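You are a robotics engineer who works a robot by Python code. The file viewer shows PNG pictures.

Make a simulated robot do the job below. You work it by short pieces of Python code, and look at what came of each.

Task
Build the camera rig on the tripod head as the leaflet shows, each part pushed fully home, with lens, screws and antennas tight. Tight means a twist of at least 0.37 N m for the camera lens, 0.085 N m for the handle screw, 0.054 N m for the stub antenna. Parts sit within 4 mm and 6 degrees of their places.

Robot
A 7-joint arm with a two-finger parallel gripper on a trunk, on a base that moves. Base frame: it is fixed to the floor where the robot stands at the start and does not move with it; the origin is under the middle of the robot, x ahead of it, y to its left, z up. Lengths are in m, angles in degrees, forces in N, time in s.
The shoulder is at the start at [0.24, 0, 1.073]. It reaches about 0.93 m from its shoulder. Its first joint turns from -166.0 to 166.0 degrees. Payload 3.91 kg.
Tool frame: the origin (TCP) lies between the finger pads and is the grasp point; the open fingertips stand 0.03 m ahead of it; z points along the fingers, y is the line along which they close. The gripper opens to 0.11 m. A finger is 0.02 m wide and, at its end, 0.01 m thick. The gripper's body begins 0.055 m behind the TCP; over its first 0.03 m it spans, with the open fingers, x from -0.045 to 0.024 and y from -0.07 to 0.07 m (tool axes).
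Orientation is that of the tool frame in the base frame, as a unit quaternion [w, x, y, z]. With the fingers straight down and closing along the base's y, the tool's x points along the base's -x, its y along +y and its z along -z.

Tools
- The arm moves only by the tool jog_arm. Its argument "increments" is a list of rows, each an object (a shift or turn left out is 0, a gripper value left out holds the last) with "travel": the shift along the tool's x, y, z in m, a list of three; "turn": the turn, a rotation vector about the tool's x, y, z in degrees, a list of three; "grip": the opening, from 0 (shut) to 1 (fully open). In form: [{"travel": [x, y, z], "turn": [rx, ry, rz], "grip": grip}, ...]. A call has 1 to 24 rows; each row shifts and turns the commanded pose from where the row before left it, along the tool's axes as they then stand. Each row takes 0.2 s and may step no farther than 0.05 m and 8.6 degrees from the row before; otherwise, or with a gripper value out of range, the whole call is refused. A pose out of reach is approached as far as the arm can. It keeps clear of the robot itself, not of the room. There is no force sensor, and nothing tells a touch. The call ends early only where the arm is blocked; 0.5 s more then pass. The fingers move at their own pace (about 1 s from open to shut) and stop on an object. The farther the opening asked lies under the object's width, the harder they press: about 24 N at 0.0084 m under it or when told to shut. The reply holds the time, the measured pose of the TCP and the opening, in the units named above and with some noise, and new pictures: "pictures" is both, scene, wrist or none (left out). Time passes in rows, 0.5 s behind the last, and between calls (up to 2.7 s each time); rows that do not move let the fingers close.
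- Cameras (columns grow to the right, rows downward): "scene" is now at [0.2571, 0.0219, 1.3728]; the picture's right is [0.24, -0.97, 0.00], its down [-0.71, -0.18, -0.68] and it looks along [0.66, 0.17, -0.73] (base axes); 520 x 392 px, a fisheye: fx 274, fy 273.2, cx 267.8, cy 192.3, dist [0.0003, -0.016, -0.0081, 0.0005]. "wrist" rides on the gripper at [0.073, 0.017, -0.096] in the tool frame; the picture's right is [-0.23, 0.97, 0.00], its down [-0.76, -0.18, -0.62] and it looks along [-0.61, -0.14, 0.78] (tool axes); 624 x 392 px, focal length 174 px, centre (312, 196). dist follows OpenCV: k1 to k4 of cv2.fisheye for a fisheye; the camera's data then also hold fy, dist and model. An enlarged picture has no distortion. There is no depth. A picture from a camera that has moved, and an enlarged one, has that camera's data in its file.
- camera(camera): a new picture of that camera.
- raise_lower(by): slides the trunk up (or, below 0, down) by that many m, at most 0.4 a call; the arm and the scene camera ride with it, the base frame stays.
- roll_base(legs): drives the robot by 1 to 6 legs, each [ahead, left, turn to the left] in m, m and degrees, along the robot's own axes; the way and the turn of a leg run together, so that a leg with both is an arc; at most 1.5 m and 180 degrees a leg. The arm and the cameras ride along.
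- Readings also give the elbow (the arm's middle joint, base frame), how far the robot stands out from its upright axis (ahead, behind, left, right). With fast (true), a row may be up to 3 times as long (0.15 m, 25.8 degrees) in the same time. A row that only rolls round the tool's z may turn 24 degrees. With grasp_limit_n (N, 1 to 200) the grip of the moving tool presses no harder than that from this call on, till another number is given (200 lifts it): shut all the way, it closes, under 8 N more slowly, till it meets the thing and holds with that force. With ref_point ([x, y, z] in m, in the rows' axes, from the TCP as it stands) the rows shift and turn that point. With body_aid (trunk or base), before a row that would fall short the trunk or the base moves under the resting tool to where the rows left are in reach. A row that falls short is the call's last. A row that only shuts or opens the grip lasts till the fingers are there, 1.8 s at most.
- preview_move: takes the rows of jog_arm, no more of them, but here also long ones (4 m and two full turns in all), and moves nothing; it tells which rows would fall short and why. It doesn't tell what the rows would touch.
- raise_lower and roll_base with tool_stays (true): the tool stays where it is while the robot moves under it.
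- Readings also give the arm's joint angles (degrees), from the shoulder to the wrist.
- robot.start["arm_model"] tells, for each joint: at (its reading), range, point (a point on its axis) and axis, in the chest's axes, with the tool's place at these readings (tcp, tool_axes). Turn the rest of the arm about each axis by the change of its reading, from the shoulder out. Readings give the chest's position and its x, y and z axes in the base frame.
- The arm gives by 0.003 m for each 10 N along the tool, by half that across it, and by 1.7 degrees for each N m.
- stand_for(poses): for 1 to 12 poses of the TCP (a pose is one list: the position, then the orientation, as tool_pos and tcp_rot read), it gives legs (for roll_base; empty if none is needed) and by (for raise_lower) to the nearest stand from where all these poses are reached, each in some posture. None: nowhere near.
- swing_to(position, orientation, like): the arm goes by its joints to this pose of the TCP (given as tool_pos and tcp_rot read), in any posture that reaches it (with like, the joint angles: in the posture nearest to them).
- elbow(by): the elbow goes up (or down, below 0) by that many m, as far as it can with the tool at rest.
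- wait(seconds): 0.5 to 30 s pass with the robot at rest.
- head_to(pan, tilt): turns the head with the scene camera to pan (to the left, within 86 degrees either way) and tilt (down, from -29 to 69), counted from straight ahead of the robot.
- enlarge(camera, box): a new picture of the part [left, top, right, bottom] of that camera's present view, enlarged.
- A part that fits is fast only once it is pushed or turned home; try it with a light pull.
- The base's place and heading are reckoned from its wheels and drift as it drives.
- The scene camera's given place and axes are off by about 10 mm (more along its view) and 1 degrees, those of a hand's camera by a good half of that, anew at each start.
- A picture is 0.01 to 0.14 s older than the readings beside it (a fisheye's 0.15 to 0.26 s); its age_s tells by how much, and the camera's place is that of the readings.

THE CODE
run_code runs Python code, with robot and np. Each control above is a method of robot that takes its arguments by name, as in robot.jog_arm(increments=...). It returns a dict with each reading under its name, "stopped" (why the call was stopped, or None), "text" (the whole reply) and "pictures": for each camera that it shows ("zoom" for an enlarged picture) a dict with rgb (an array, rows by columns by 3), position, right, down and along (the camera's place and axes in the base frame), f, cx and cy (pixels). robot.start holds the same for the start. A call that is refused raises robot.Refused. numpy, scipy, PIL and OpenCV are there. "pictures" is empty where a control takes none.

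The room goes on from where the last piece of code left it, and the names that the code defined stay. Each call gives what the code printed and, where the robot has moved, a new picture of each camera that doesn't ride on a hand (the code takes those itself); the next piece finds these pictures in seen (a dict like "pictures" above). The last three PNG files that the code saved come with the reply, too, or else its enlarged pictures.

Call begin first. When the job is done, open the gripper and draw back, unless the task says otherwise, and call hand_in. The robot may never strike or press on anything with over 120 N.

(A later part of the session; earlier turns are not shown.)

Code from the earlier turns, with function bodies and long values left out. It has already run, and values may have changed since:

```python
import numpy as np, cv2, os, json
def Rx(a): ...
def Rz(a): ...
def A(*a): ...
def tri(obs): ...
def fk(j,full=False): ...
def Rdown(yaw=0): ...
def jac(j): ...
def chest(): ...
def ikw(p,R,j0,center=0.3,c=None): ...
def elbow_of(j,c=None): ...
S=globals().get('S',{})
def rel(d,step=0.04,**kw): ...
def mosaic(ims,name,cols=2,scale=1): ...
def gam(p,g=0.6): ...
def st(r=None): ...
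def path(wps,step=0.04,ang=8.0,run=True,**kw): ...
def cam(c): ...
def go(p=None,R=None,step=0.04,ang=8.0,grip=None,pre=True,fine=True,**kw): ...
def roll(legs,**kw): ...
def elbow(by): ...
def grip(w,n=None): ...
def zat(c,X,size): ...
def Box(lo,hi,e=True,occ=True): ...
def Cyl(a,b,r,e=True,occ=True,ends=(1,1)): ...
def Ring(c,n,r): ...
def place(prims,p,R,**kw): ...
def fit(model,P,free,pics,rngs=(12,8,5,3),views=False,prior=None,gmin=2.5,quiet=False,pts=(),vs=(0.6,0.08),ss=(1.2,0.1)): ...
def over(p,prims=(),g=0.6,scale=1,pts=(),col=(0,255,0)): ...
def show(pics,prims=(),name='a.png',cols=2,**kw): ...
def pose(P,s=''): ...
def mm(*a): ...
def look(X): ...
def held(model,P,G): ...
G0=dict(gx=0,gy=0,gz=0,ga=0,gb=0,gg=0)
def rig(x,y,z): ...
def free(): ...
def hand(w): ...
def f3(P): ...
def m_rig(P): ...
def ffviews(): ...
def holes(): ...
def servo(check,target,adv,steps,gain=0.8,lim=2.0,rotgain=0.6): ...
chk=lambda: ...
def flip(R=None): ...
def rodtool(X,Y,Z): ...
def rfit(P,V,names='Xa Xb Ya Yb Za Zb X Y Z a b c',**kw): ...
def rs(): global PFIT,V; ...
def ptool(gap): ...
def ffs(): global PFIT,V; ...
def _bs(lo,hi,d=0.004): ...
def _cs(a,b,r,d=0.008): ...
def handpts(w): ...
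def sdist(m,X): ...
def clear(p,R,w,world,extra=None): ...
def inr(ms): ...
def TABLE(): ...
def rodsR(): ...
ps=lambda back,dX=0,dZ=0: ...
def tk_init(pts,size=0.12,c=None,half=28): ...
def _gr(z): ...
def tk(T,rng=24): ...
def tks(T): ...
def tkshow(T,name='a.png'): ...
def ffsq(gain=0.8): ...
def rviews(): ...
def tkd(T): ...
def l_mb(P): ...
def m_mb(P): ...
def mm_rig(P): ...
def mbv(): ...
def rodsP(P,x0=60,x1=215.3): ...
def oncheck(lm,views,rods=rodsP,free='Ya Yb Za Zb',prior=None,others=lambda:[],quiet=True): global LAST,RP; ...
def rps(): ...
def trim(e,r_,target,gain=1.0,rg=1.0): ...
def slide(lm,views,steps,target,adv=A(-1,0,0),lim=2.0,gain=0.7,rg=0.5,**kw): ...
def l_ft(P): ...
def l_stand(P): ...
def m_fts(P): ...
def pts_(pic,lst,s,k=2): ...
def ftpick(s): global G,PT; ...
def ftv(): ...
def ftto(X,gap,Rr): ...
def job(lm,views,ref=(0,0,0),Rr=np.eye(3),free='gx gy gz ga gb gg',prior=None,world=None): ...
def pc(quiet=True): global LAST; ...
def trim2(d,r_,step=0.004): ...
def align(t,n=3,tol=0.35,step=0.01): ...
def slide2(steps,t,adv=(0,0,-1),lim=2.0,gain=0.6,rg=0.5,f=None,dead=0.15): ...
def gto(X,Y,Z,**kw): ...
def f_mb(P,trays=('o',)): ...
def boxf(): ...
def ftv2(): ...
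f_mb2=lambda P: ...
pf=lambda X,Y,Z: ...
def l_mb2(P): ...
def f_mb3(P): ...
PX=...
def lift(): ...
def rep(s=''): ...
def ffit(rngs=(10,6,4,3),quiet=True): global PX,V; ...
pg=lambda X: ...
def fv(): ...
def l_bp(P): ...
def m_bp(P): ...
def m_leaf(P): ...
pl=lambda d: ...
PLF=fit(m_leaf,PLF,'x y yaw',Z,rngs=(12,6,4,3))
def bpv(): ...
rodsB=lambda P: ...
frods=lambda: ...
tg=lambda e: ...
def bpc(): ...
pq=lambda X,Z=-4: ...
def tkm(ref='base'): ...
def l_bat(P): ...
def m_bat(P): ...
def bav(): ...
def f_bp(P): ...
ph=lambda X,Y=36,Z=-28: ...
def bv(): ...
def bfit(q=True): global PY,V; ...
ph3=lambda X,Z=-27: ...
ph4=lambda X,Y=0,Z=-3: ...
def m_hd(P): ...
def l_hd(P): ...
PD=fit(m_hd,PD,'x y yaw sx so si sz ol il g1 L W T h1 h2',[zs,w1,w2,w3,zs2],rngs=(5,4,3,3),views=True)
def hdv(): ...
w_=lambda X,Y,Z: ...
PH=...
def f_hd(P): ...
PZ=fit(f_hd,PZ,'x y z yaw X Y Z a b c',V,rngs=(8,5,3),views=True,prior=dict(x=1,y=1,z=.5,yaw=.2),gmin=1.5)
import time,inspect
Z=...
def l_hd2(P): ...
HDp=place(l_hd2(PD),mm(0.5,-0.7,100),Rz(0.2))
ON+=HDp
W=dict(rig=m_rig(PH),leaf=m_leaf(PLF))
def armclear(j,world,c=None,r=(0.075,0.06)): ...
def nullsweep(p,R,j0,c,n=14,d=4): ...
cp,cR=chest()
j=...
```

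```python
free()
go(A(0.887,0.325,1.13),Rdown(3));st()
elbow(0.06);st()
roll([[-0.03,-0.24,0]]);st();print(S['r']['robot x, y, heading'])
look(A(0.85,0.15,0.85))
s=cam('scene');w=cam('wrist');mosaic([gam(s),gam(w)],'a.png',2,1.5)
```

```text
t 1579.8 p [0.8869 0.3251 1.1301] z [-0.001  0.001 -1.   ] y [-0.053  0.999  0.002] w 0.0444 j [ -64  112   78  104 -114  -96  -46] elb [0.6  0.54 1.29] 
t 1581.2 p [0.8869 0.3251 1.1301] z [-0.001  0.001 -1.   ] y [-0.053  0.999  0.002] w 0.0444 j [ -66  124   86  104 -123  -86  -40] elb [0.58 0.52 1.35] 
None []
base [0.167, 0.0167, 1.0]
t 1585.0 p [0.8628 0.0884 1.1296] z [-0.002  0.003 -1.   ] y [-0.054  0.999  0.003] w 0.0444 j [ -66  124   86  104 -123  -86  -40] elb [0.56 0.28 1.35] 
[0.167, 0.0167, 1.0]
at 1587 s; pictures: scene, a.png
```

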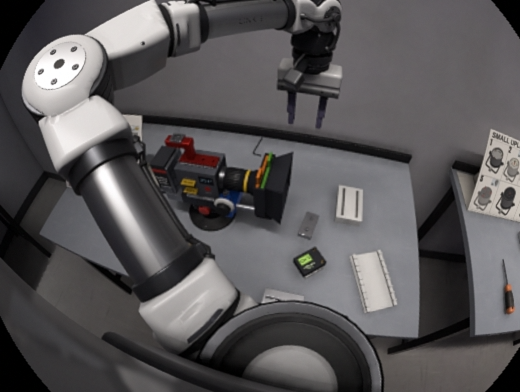

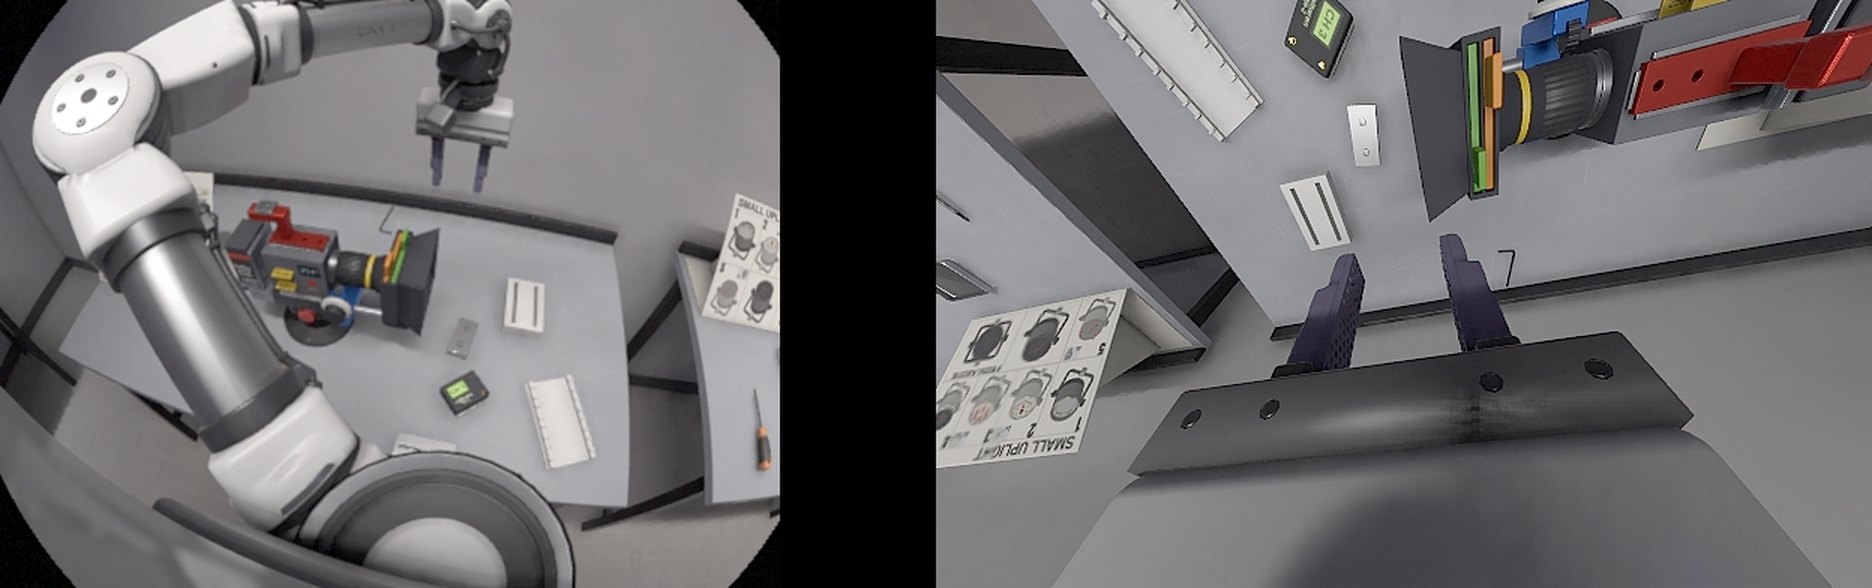

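```python
Z=[zat('wrist',rig(60,0,80),0.30),zat('scene',rig(40,0,50),0.42)]
P1=fit(m_rig,PH,'x y z yaw',Z,rngs=(25,20,12,8,4,3),prior=dict(z=.7,yaw=.5),views=True,gmin=1.5)
show(Z,m_rig(P1))
Zs=[zat('wrist',A(0.85,0.04,0.77),0.12),zat('scene',A(0.85,0.04,0.77),0.12)]
mosaic([gam(z,0.9) for z in Zs],'b.png')
```

```text
fit n 3547 med 0.36 inl 0.87 | x=816.45(0.64) y=328.84(0.60) z=868.75(0.48) yaw=-86.85(0.08)
   ('s', 57, 1131) [ 0.36  0.11  0.77  0.05 -0.01 -0.02]
   ('v', 1131) [-0.09 -0.03 -0.21 -0.02  0.04  0.02]
at 1587 s; pictures: a.png, b.png
```

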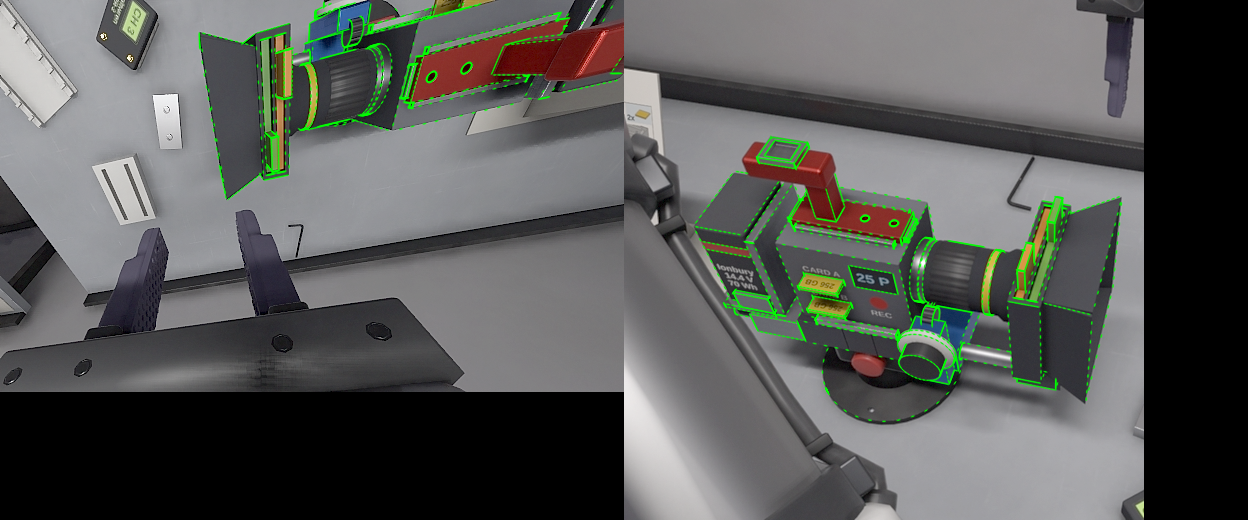

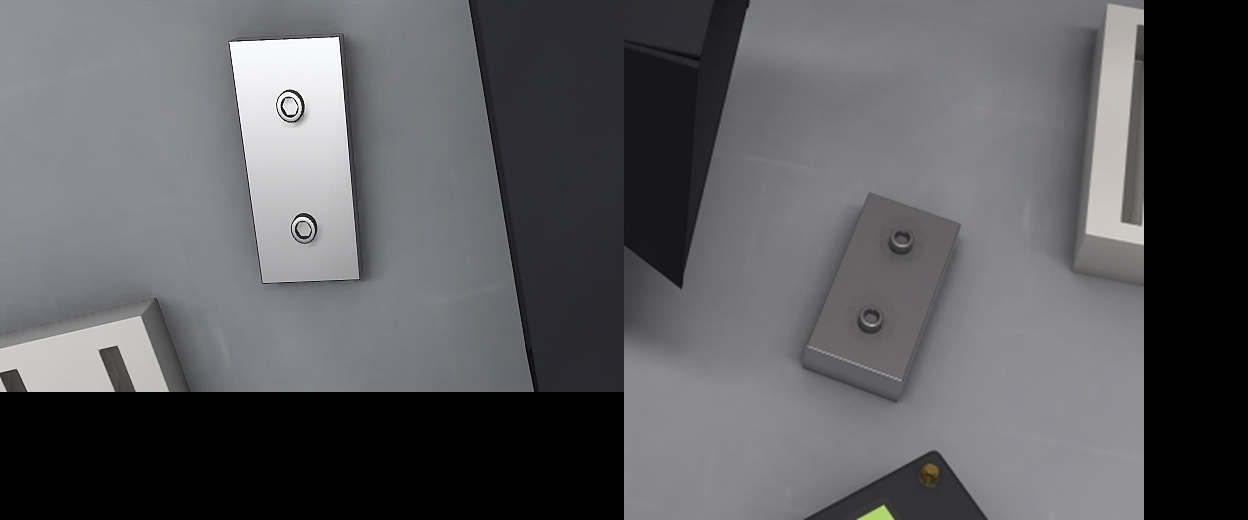

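```python
for k in('x','y','z','yaw'): PH[k]=P1[k]
hp,hR=pose(PH)
w,s=Zs
pp={'n':((290,106),(870-624,317)),'f':((304,228),(901-624,238)),'c1':((230,41),(901-624,381)),'c2':((339,37),(808-624,347)),'c3':((359,279),(869-624,193)),'c4':((262,283),(960-624,225))}
T_={k:tri([(w,*a),(s,*b)]) for k,(a,b) in pp.items()}
for k,v in T_.items(): print(k,v)
def l_sh(P):
    m=[Box(mm(-P['L']/2,-P['W']/2,0),mm(P['L']/2,P['W']/2,P['H']))]
    for n in P.get('which','nf'):
        m.append(Cyl(mm(P['u'+n],P['v'+n],P['H']),mm(P['u'+n],P['v'+n],P['H']+P['hh']),P['r']/1000))
    return m
def m_sh(P): return place(l_sh(P),*pose(P))
c=(T_['n'][0]+T_['f'][0])/2;d=T_['f'][0]-T_['n'][0]
PS=dict(x=c[0]*1000,y=c[1]*1000,z=749.5,yaw=np.degrees(np.arctan2(d[1],d[0])),L=90,W=40,H=20,hh=6,r=5,un=-22.5,uf=22.5,vn=0,vf=0)
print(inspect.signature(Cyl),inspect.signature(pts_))
PS=fit(m_sh,PS,'x y yaw L W H un uf',Zs,rngs=(12,8,5,3),views=True,gmin=1.5)
PS=fit(m_sh,PS,'x y yaw L W H un uf vn vf r hh',Zs,rngs=(4,3,2),views=True,gmin=1.5)
show(Zs,m_sh(PS))
```

```text
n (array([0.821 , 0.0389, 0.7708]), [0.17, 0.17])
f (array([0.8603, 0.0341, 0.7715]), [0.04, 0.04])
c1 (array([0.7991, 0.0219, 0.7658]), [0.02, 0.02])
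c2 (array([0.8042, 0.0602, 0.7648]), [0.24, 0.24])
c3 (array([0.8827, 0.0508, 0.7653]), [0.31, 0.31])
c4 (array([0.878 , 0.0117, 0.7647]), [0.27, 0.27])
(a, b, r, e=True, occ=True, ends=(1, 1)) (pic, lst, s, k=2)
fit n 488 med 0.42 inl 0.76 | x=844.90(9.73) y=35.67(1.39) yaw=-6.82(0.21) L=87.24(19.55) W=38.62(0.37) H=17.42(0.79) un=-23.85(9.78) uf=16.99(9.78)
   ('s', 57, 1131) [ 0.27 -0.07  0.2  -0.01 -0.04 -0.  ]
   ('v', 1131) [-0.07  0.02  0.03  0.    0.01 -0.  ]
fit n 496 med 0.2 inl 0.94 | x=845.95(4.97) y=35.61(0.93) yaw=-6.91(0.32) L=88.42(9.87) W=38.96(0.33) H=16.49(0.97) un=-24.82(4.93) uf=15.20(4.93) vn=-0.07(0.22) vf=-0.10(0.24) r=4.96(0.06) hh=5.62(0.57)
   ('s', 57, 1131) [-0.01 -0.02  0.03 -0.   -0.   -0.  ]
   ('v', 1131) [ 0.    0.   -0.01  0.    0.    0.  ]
at 1587 s; pictures: a.png
```

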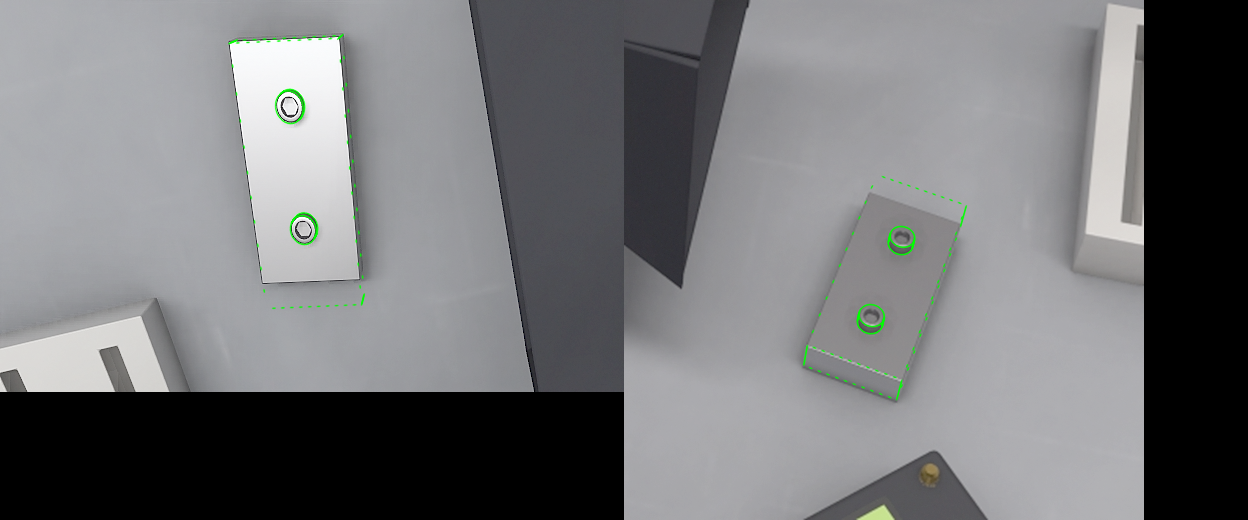

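```python
PS.update(x=841.2,y=36.2,L=79.5,un=-20,uf=20,vn=0,vf=0,H=16,hh=6,r=5)
PS=fit(m_sh,PS,'x y yaw L W H',Zs,rngs=(4,3,2),views=True,gmin=1.5)
W=dict(rig=m_rig(PH))
def ac(): return armclear(S['j'],W['rig'])
grip(0.022,20)
path([(A(0.83,0.0,1.12),Rdown(45)),(A(0.825,0.0,1.08),Rdown(90))]);st();print(ac())
go(A(0.823,0.005,0.98));st();print(ac())
elbow(0.1);st();print(ac())
go(A(0.823,0.01,0.90));st();print(ac())
elbow(0.1);st();print(ac())
look(A(0.83,0.05,0.88))
s=cam('scene');w=cam('wrist');mosaic([gam(s),gam(w)],'a.png',2,1.5)
```

```text
fit n 533 med 0.28 inl 0.95 | x=841.13(0.75) y=36.11(0.74) yaw=-7.05(0.18) L=78.68(0.34) W=38.96(0.30) H=16.48(0.88)
   ('s', 57, 1131) [ 0.05 -0.02  0.01  0.   -0.   -0.  ]
   ('v', 1131) [-0.01  0.01  0.02  0.    0.01  0.  ]
t 1591.5 p [0.8229 0.0004 1.0809] z [ 0.002  0.004 -1.   ] y [-1.    -0.002 -0.002] w 0.0215 j [ -58  110   80  116 -112  -90 -149] elb [0.61 0.29 1.28] 
{'upper': 238, 'fore': 237}
t 1593.5 p [0.8232 0.0045 0.98  ] z [-0.001  0.005 -1.   ] y [-1.    -0.001  0.001] w 0.0215 j [ -57  104   92  120 -101  -82 -151] elb [0.62 0.3  1.23] 
{'upper': 195, 'fore': 155}
t 1595.1 p [0.8232 0.0045 0.98  ] z [-0.001  0.005 -1.   ] y [-1.    -0.001  0.001] w 0.0215 j [ -55  122  103  120 -114  -65 -145] elb [0.6  0.26 1.33] 
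{'upper': 287, 'fore': 168}
t 1596.9 p [0.8235 0.0101 0.9001] z [-0.001  0.005 -1.   ] y [-1.    -0.001  0.001] w 0.0215 j [ -54  107  107  120  -97  -68 -151] elb [0.63 0.29 1.24] 
{'upper': 197, 'fore': 93}
t 1598.5 p [0.8235 0.0101 0.9001] z [-0.001  0.005 -1.   ] y [-1.    -0.001  0.001] w 0.0215 j [ -47  122  119  120 -109  -52 -147] elb [0.64 0.23 1.32] 
{'upper': 272, 'fore': 98}
at 1600 s; pictures: scene, a.png
```

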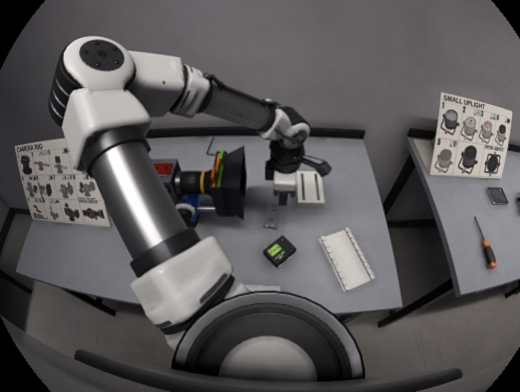

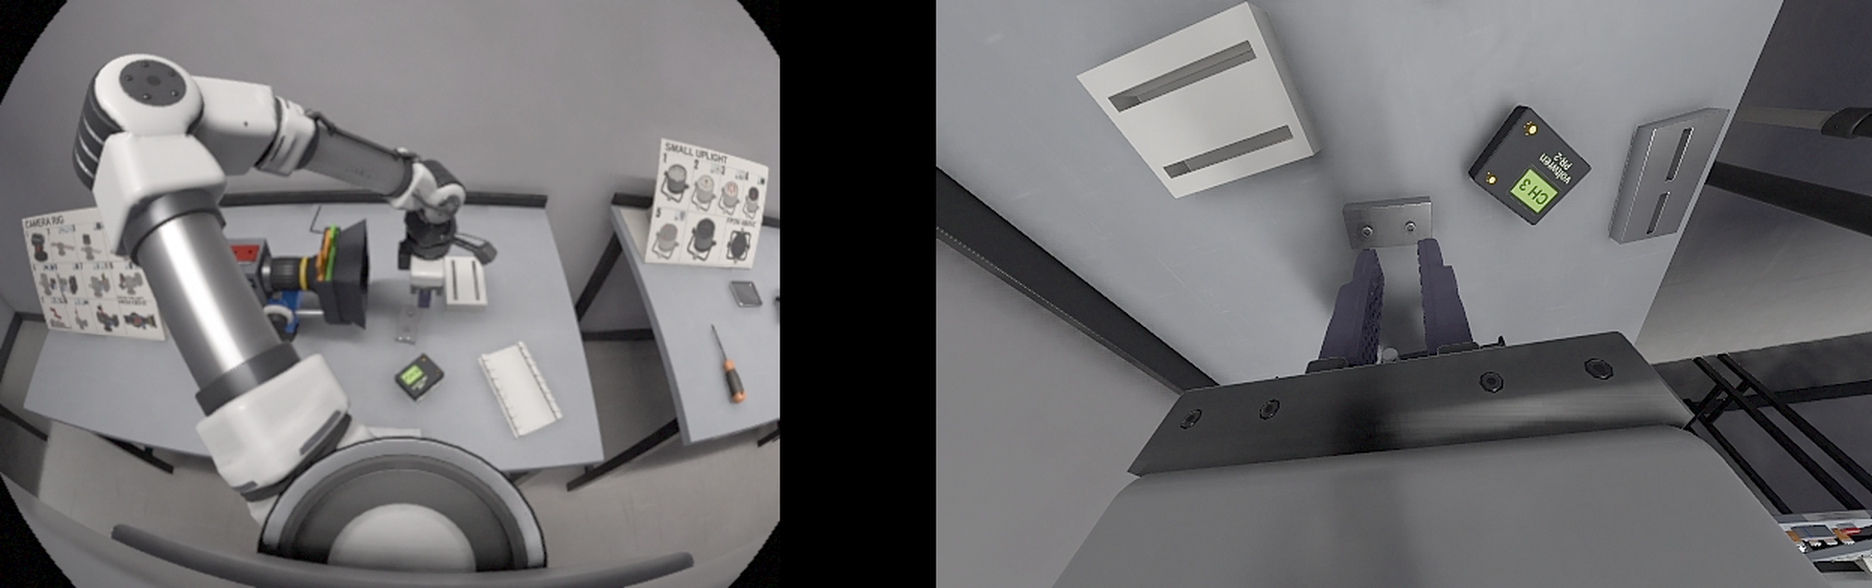

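```python
Z1=[zat('wrist',A(0.841,0.036,0.77),0.11)]
go(A(0.823,0.018,0.85),Rdown(90));elbow(0.1);st();print(ac(),clear(S['p'],S['R'],S['w'],W))
Z2=[zat('wrist',A(0.841,0.036,0.77),0.10),zat('scene',A(0.841,0.036,0.79),0.12)]
PS=fit(m_sh,PS,'x y yaw L W H un uf vn vf r hh',Z1+Z2,rngs=(8,5,3,2),views=True,gmin=1.5)
z=zat('scene',A(0.83,0.06,0.95),0.30)
mosaic([over(p,m_sh(PS)) for p in Z1+Z2]+[over(z,m_rig(PH))],'a.png')
```

```text
t 1603.2 p [0.8232 0.0185 0.8499] z [-0.001 -0.001 -1.   ] y [-1.    -0.     0.001] w 0.0215 j [ -39  123  133  119 -109  -40 -146] elb [0.66 0.2  1.32] 
{'upper': 263, 'fore': 56} {}
fit n 580 med 0.32 inl 0.91 | x=840.28(0.46) y=35.49(0.50) yaw=-7.00(0.27) L=79.31(0.35) W=39.45(0.31) H=17.69(0.48) un=-19.71(0.16) uf=20.03(0.19) vn=0.03(0.20) vf=-0.20(0.24) r=4.67(0.06) hh=5.97(0.34)
   ('s', 58, 1141) [ 0.25 -0.08  0.18 -0.   -0.03 -0.01]
   ('v', 1138) [-0.16 -0.01  0.03  0.    0.01 -0.  ]
   ('v', 1141) [ 0.1   0.03 -0.07  0.   -0.01  0.01]
at 1603 s; pictures: scene, a.png
```

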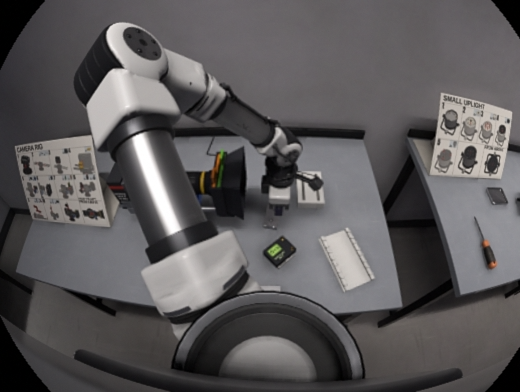

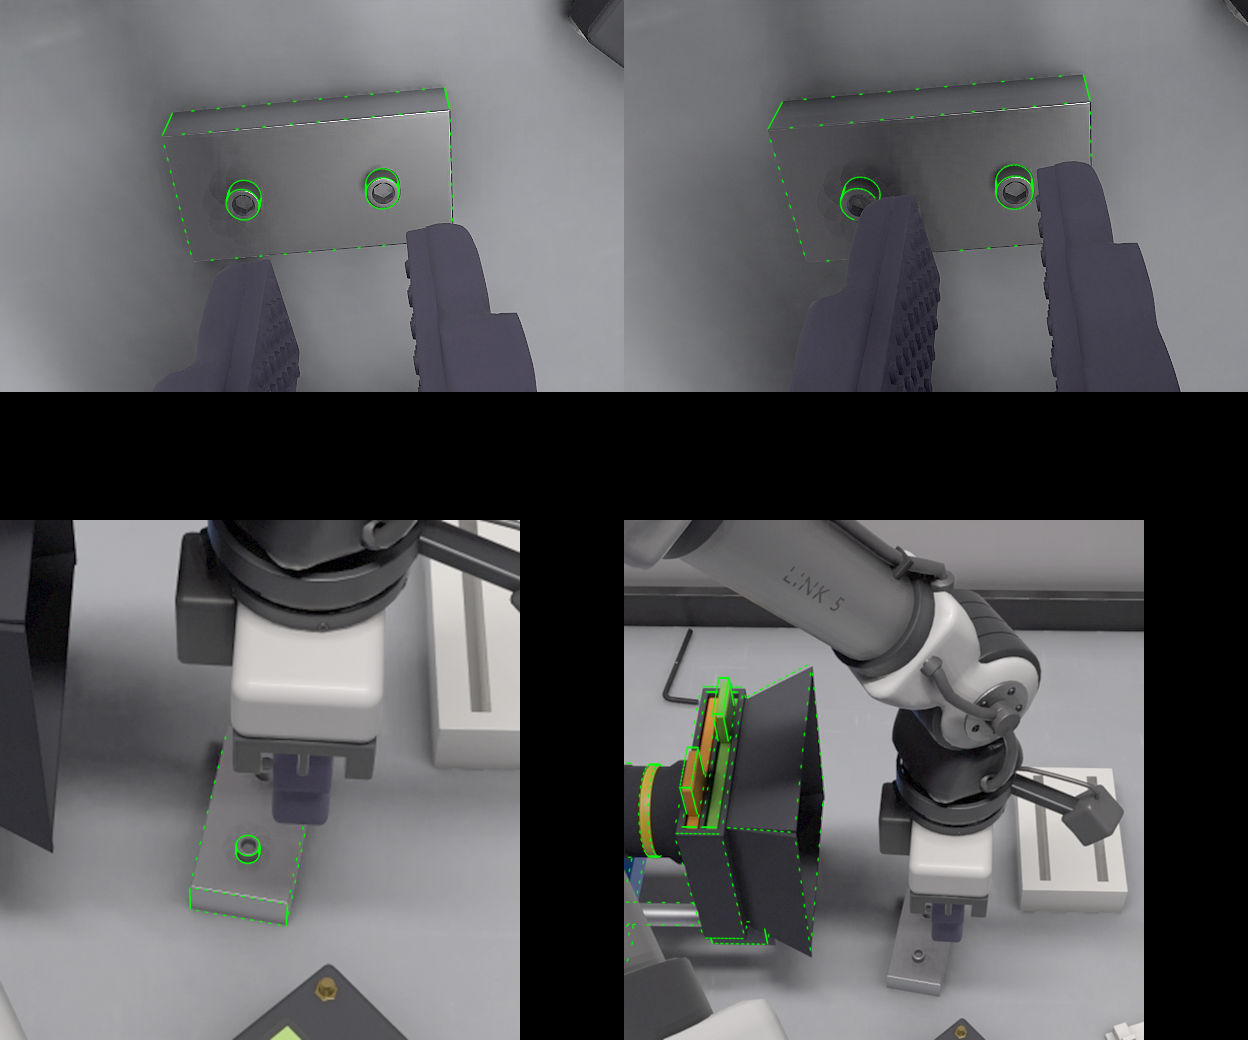

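```python
def scr(n,P=None):
    P=P or PS;p,R=pose(P);return p+R@mm(P['u'+n],P['v'+n],P['H'])
c=scr('n');print(c)
go(c+A(0,-0.005,0.03+0.022),Rdown(90));st();print(ac())
elbow(0.1);st();print(ac())
go(c+A(0,0,0.03+0.012),Rdown(90));st();print(ac())
Z3=[zat('wrist',c+A(0.01,0,0.005),0.08),zat('scene',c+A(0,0,0.01),0.09)]
PS3=fit(m_sh,PS,'x y yaw H r hh',Z3,rngs=(8,5,3,2),views=True,gmin=1.5)
print(scr('n',PS3))
z=zat('scene',A(0.83,0.06,0.93),0.30)
mosaic([over(p,m_sh(PS3)) for p in Z3]+[gam(Z3[0]),gam(z)],'a.png')
```

```text
[0.8207 0.0379 0.7672]
t 1604.8 p [0.8208 0.0332 0.8195] z [-0.001 -0.002 -1.   ] y [-1.    -0.001  0.001] w 0.0215 j [ -43  117  132  118 -100  -43 -149] elb [0.66 0.23 1.29] 
{'upper': 231, 'fore': 25}
t 1606.2 p [0.8211 0.0338 0.8198] z [-0.001 -0.004 -1.   ] y [-1.    -0.001  0.001] w 0.0215 j [ -35  124  142  118 -110  -33 -145] elb [0.68 0.19 1.32] 
{'upper': 256, 'fore': 25}
t 1607.7 p [0.8206 0.0378 0.8094] z [-0.001 -0.002 -1.   ] y [-1.    -0.001  0.001] w 0.0215 j [ -36  121  140  117 -106  -35 -147] elb [0.67 0.19 1.31] 
{'upper': 247, 'fore': 17}
fit n 286 med 0.22 inl 0.95 | x=840.16(0.58) y=36.02(0.59) yaw=-6.76(0.22) H=17.83(0.44) r=4.85(0.06) hh=5.63(0.33)
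   ('s', 58, 1146) [ 0.2   0.21  0.17  0.02 -0.02  0.  ]
   ('v', 1146) [-0.05 -0.05 -0.03  0.    0.    0.01]
[0.8206 0.0384 0.7673]
at 1608 s; pictures: scene, a.png
```

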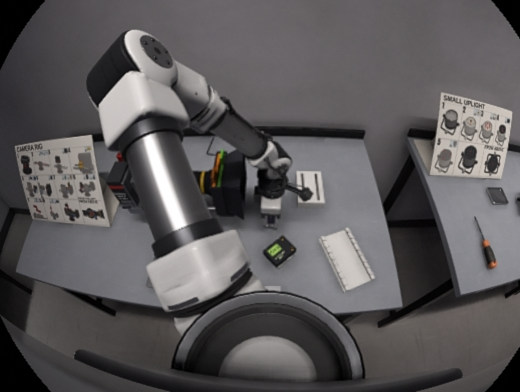

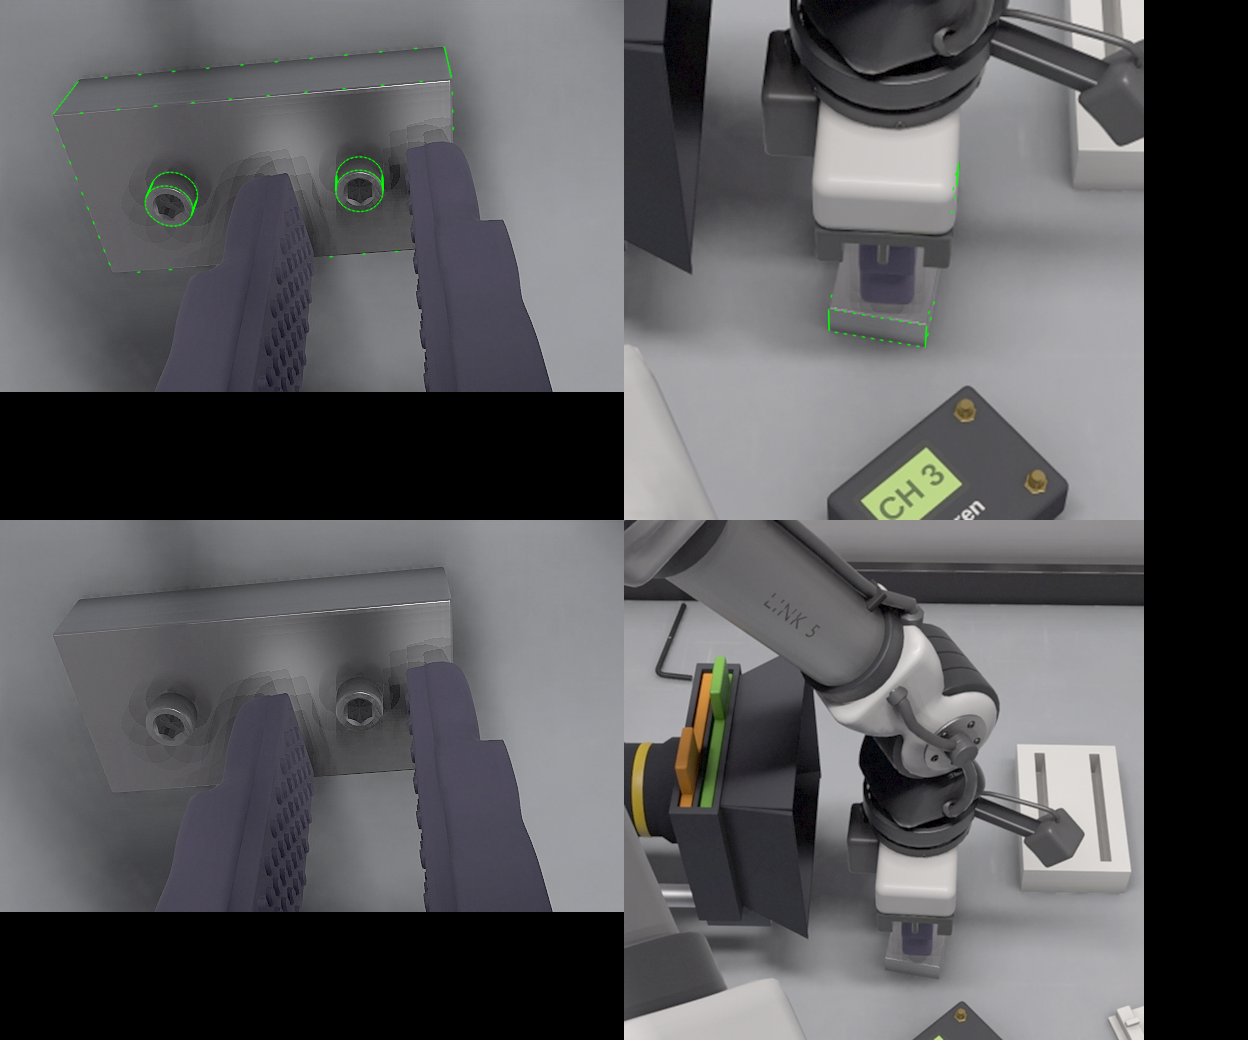

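```python
PS=PS3;c=scr('n')
go(c+A(0,0,0.03+0.003),Rdown(90),step=0.004);st();print(ac())
S['contact']=True
for k in range(7):
    rel(A(0,0,-0.0008));d,r_=S['dev'],S['rdev'];print(k,'cmd %.2f meas %.2f'%((S['p'][2]-0.03-c[2])*1000,(S['mp'][2]-0.03-c[2])*1000),d.round(2),r_.round(2))
    if d[2]>0.9: break
Z=[zat('wrist',c+A(0.0,0,0.005),0.06),zat('scene',c+A(0,0,0.01),0.09)]
mosaic([gam(z) for z in Z],'a.png')
```

```text
t 1609.5 p [0.8206 0.0384 0.8004] z [ 0.001 -0.001 -1.   ] y [-1.    -0.    -0.001] w 0.0215 j [ -41  116  136  117  -99  -40 -150] elb [0.67 0.22 1.28] 
{'upper': 225, 'fore': 11}
0 cmd 2.25 meas 2.99 [-0.39 -1.33  0.74] [-0.05  0.16  0.05]
1 cmd 1.45 meas 0.15 [ 0.24 -1.25 -1.3 ] [-0.18  0.04 -0.01]
2 cmd 0.65 meas 0.63 [-1.41 -0.93 -0.02] [-0.22  0.03  0.14]
3 cmd -0.15 meas -0.33 [-0.42 -0.53 -0.18] [-0.2   0.1   0.02]
4 cmd -0.95 meas -0.32 [-0.7  -0.02  0.63] [-0.19  0.07  0.03]
5 cmd -1.75 meas -0.35 [ 0.06 -0.05  1.4 ] [-0.15  0.05  0.04]
at 1614 s; pictures: scene, a.png
```

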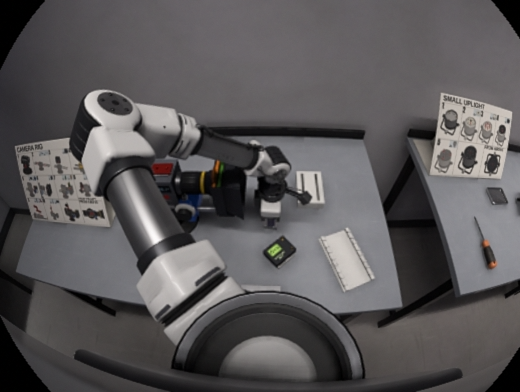

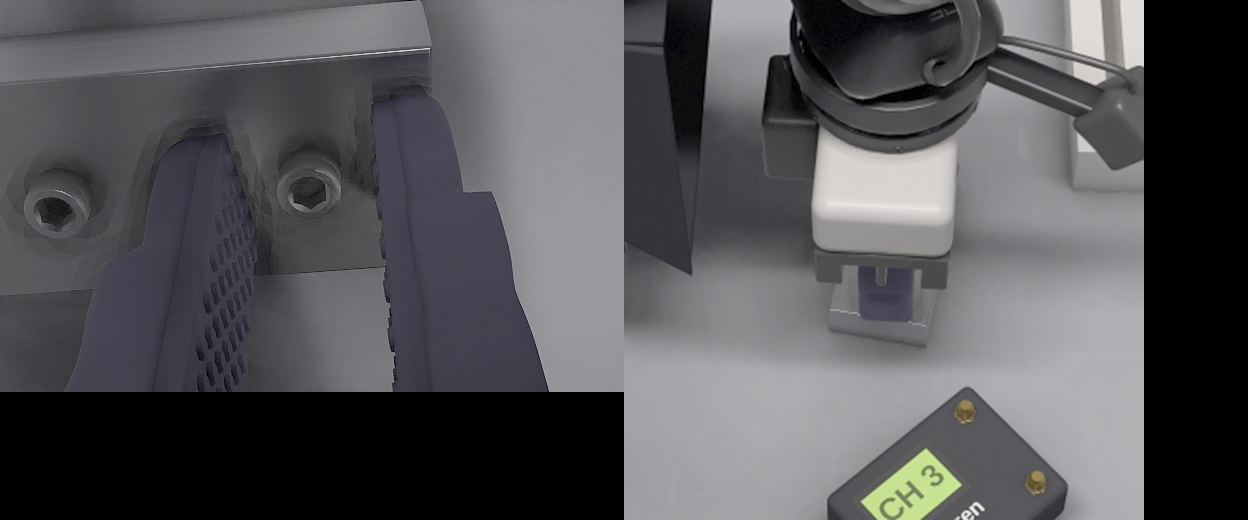

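```python
st();print(ac(),armclear(S['j'],W['rig'],r=(0.075,0.042)))
z=zat('scene',A(0.83,0.12,0.98),0.30)
mosaic([gam(z),over(z,m_rig(PH))],'a.png',2,1.5)
```

```text
t 1613.7 p [0.8206 0.0384 0.7956] z [ 0.001 -0.001 -1.   ] y [-1.    -0.    -0.001] w 0.0214 j [ -47  108  128  117  -92  -49 -152] elb [0.66 0.26 1.24] 
{'upper': 186, 'fore': 3} {'upper': 186, 'fore': 21}
at 1614 s; pictures: a.png
```

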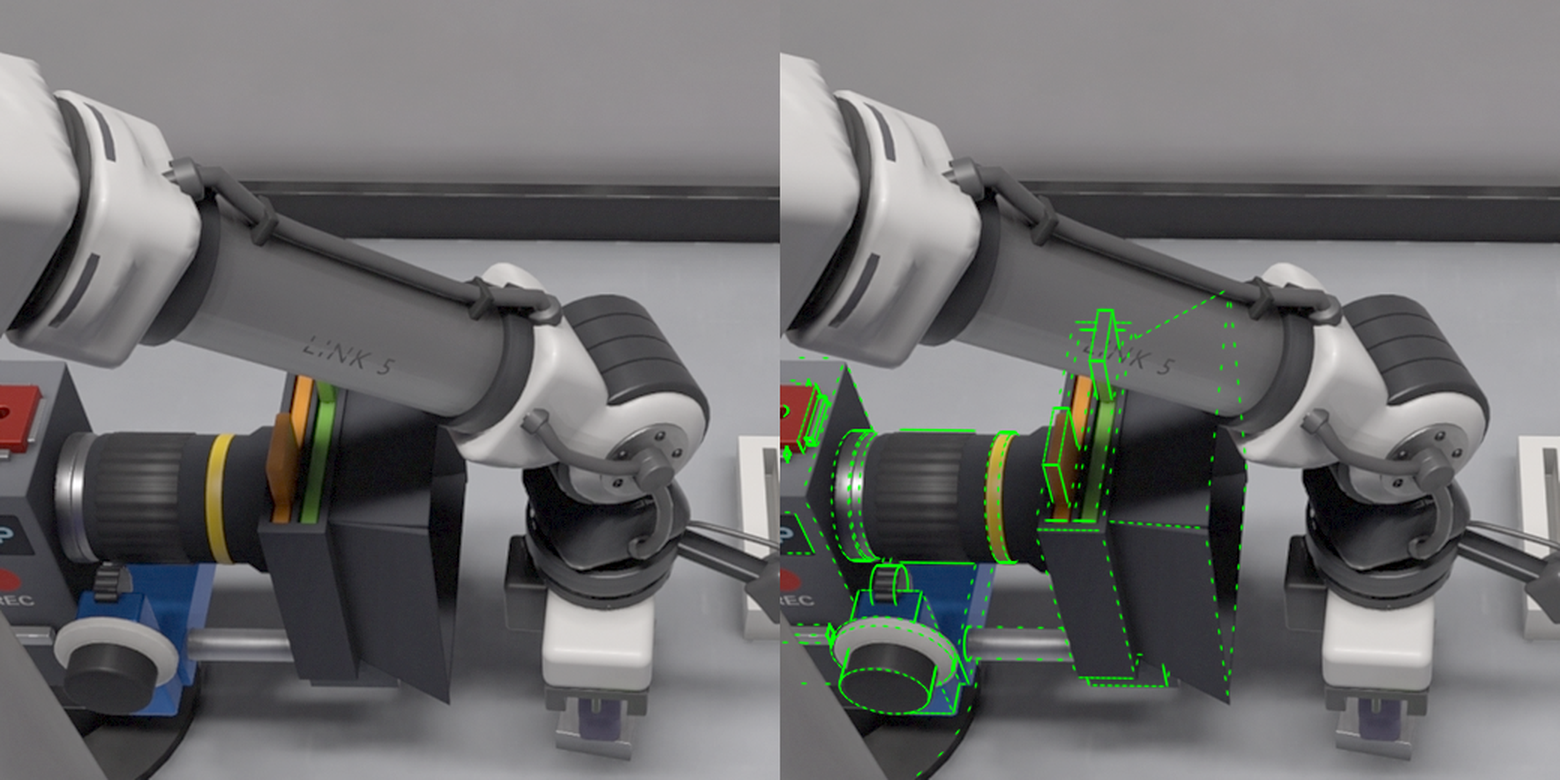

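```python
ZH=c[2]-0.00033   # holder top as felt
free();go(c+A(0,0,0.03+0.004),Rdown(90),pre=False);elbow(0.1);st();print(ac())
go(A(c[0],c[1],ZH+0.03+0.0006),Rdown(90),pre=False,fine=False)
print('meas tip above %.2f'%((S['mp'][2]-0.03-ZH)*1000),(S['mp']-c)[:2]*1000)
S['contact']=True
print(grip(0.0,12));print('meas tip above %.2f'%((S['mp'][2]-0.03-ZH)*1000),(S['mp']-c)[:2]*1000,S['dev'].round(2));print(ac())
Z=[zat('wrist',c+A(0.0,0,0.005),0.06)]
rel(A(0,0,0.006),step=0.003);print(S['w'],S['dev'].round(2))
Z+=[zat('wrist',c+A(0.0,0,0.005),0.06)]
mosaic([gam(z) for z in Z],'a.png');print(ac())
```

```text
t 1617.1 p [0.8204 0.0387 0.8011] z [-0.001  0.003 -1.   ] y [-1.    -0.002  0.001] w 0.0216 j [ -31  123  146  117 -109  -30 -146] elb [0.69 0.17 1.32] 
{'upper': 247, 'fore': 14}
meas tip above 0.20 [ 0.4406 -0.5208]
0.0089
meas tip above 0.17 [ 0.4262 -0.0101] [ 0.16  0.31 -0.19]
{'upper': 246, 'fore': 12}
0.0089 [-0.26  0.7  -0.31]
{'upper': 245, 'fore': 14}
at 1621 s; pictures: scene, a.png
```

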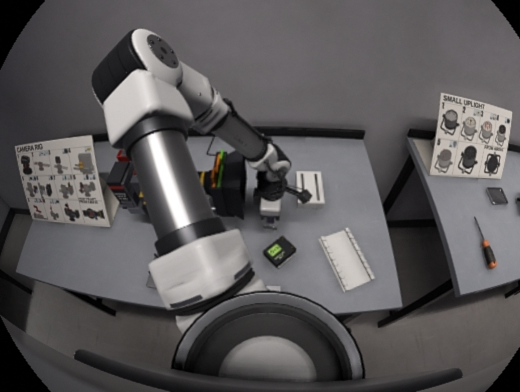

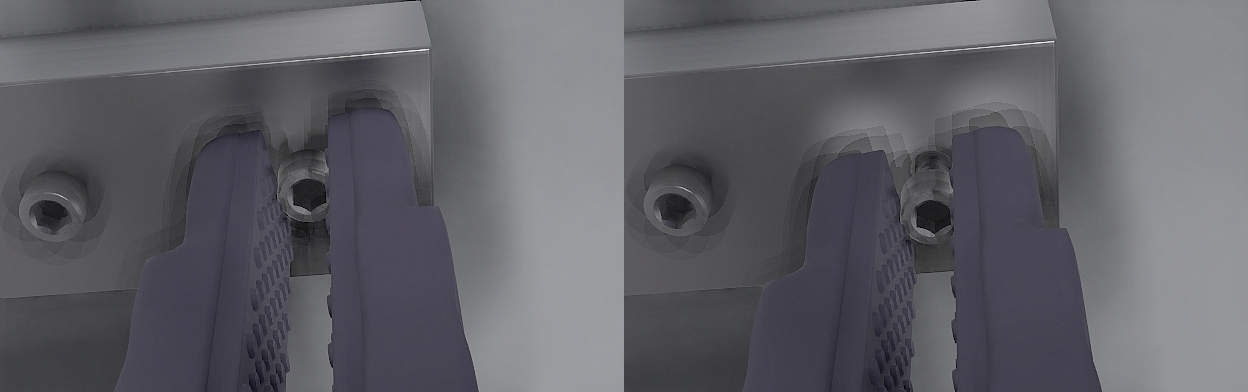

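```python
rel(A(0,0,0.02),step=0.005);print(S['w'],S['dev'].round(2));free()
go(A(0.82,0.02,0.90),Rdown(90),step=0.02);st();print(ac())
go(A(0.80,0.01,1.10),Rdown(90));st();print(ac())
go(A(0.78,0.05,1.10),Rdown(3));st();print(ac())
look(S['p']+A(0,0,-0.05))
tip=S['p']+S['R']@A(0,0,0.035)
Z=[zat('wrist',tip,0.05),zat('scene',tip,0.05)]
mosaic([gam(z) for z in Z],'a.png',2,1.3)
```

```text
0.0089 [-1.86 -0.15  0.68]
t 1623.9 p [0.8195 0.0204 0.9001] z [ 0.001  0.001 -1.   ] y [-1.    -0.001 -0.001] w 0.0089 j [ -53  116  113  121 -103  -58 -148] elb [0.63 0.27 1.29] 
{'upper': 243, 'fore': 90}
t 1626.5 p [0.7999 0.0101 1.0999] z [ 0.002  0.002 -1.   ] y [-1.     0.    -0.002] w 0.0089 j [ -62  111   76  119 -115  -91 -149] elb [0.59 0.3  1.28] 
{'upper': 254, 'fore': 251}
t 1629.9 p [0.78   0.0504 1.0999] z [ 0.    -0.002 -1.   ] y [-0.051  0.999 -0.003] w 0.0089 j [ -68  103   70  123 -112  -99  -61] elb [0.56 0.33 1.24] 
{'upper': 234, 'fore': 236}
at 1632 s; pictures: scene, a.png
```

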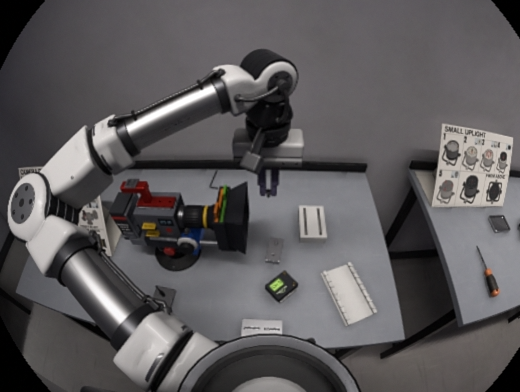

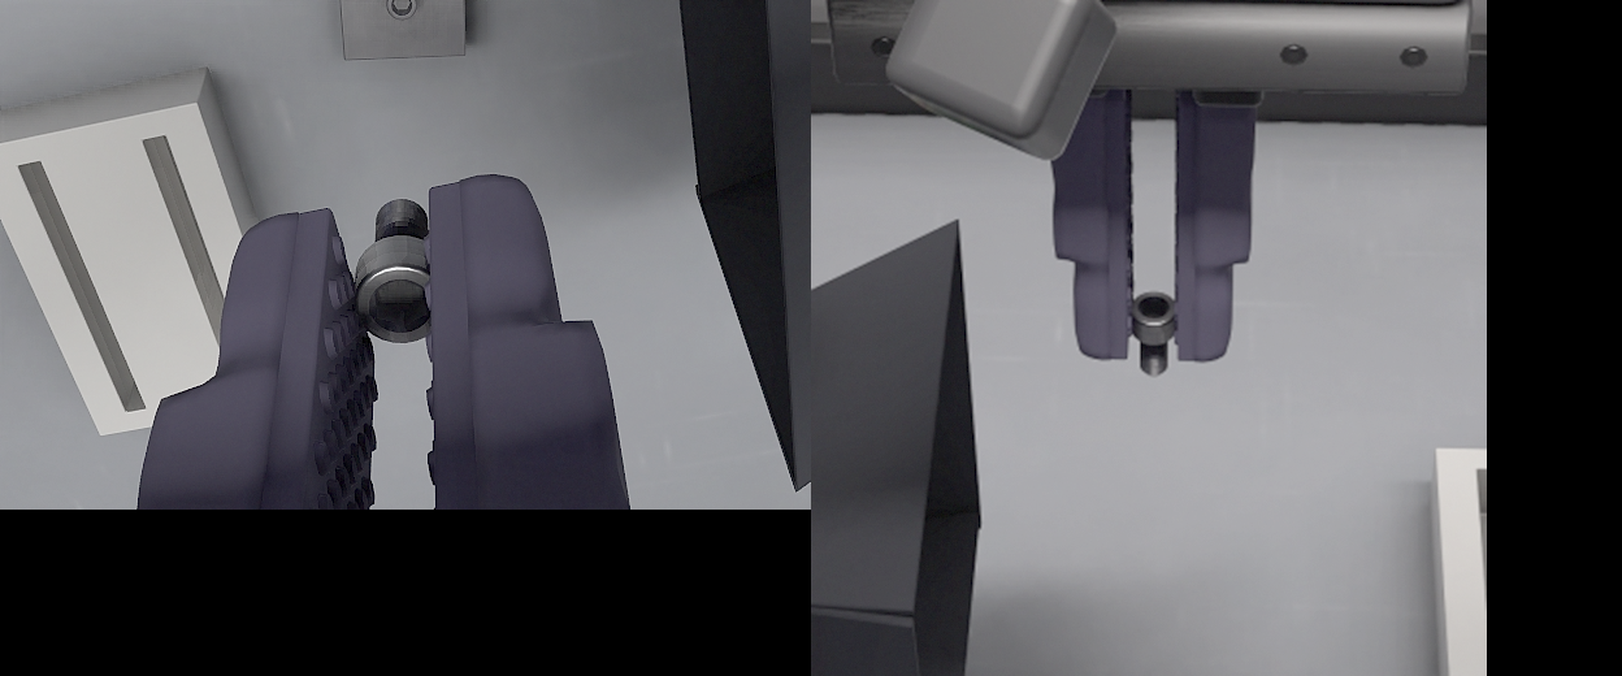

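```python
def sview(sz=0.045):
    tip=S['p']+S['R']@A(0,0,0.035);return zat('scene',tip,sz)
go(A(0.76,0.05,1.20),Rdown(3));look(S['p']+A(0,0,-0.05))
tip=S['p']+S['R']@A(0,0,0.035)
Z=[zat('wrist',tip,0.04),sview()]
for y in(-30,-80,35):
    go(None,Rdown(y));Z.append(sview())
st()
def l_sc(Ls=14,r=3.0,rh=5.0,hh=6.0):
    return [Cyl(mm(0,0,0),mm(0,0,hh),rh/1000,ends=(1,0)),Ring(mm(0,0,hh-0.5),[0,0,1],rh/1000),Cyl(mm(0,0,-Ls),mm(0,0,0),r/1000,ends=(1,0))]
G=(mm(0,0,30.2),Rx(180))
Pq=dict(G0,Ls=13,rs=3.0,rh=5,hh=6,gc=27)
f=lambda P:held(l_sc(P['Ls'],P['rs'],P['rh'],P['hh']),P,G)
Pq=fit(f,Pq,'gx gy gz ga gb Ls rs rh',Z,rngs=(14,10,6,4,3),views=True,prior=dict(gx=1,gy=.2,gz=.5,ga=.5,gb=3,Ls=3,rs=.3,rh=.1),ss=(2,0.1),gmin=1.5)
show(Z,f(Pq),cols=3)
```

```text
t 1644.0 p [0.7594 0.0492 1.199 ] z [-0.001  0.001 -1.   ] y [-0.572  0.82   0.001] w 0.0089 j [ -71  115   61  116 -126 -102  -89] elb [0.53 0.31 1.31] 
fit n 268 med 0.4 inl 0.8 | gx=0.07(0.29) gy=-0.03(0.12) gz=0.11(0.44) ga=0.15(0.38) gb=0.91(1.21) Ls=11.45(0.36) rs=3.01(0.09) rh=4.96(0.08)
   ('s', 60, 1168) [ 0.19  0.61  0.07  0.01 -0.01  0.01]
   ('s', 60, 1170) [ 0.4   1.08  0.5   0.02 -0.01  0.01]
   ('s', 60, 1172) [ 0.04  0.11  0.05  0.   -0.    0.  ]
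   ('s', 60, 1174) [ 0.09 -0.02  0.07 -0.   -0.   -0.  ]
   ('v', 1168) [-0.02 -0.05 -0.01 -0.    0.    0.  ]
   ('v', 1170) [-0.04 -0.1  -0.04 -0.    0.    0.  ]
   ('v', 1172) [-0.   -0.01 -0.   -0.    0.    0.  ]
   ('v', 1174) [-0.01  0.   -0.01  0.    0.   -0.  ]
at 1644 s; pictures: scene, a.png
```

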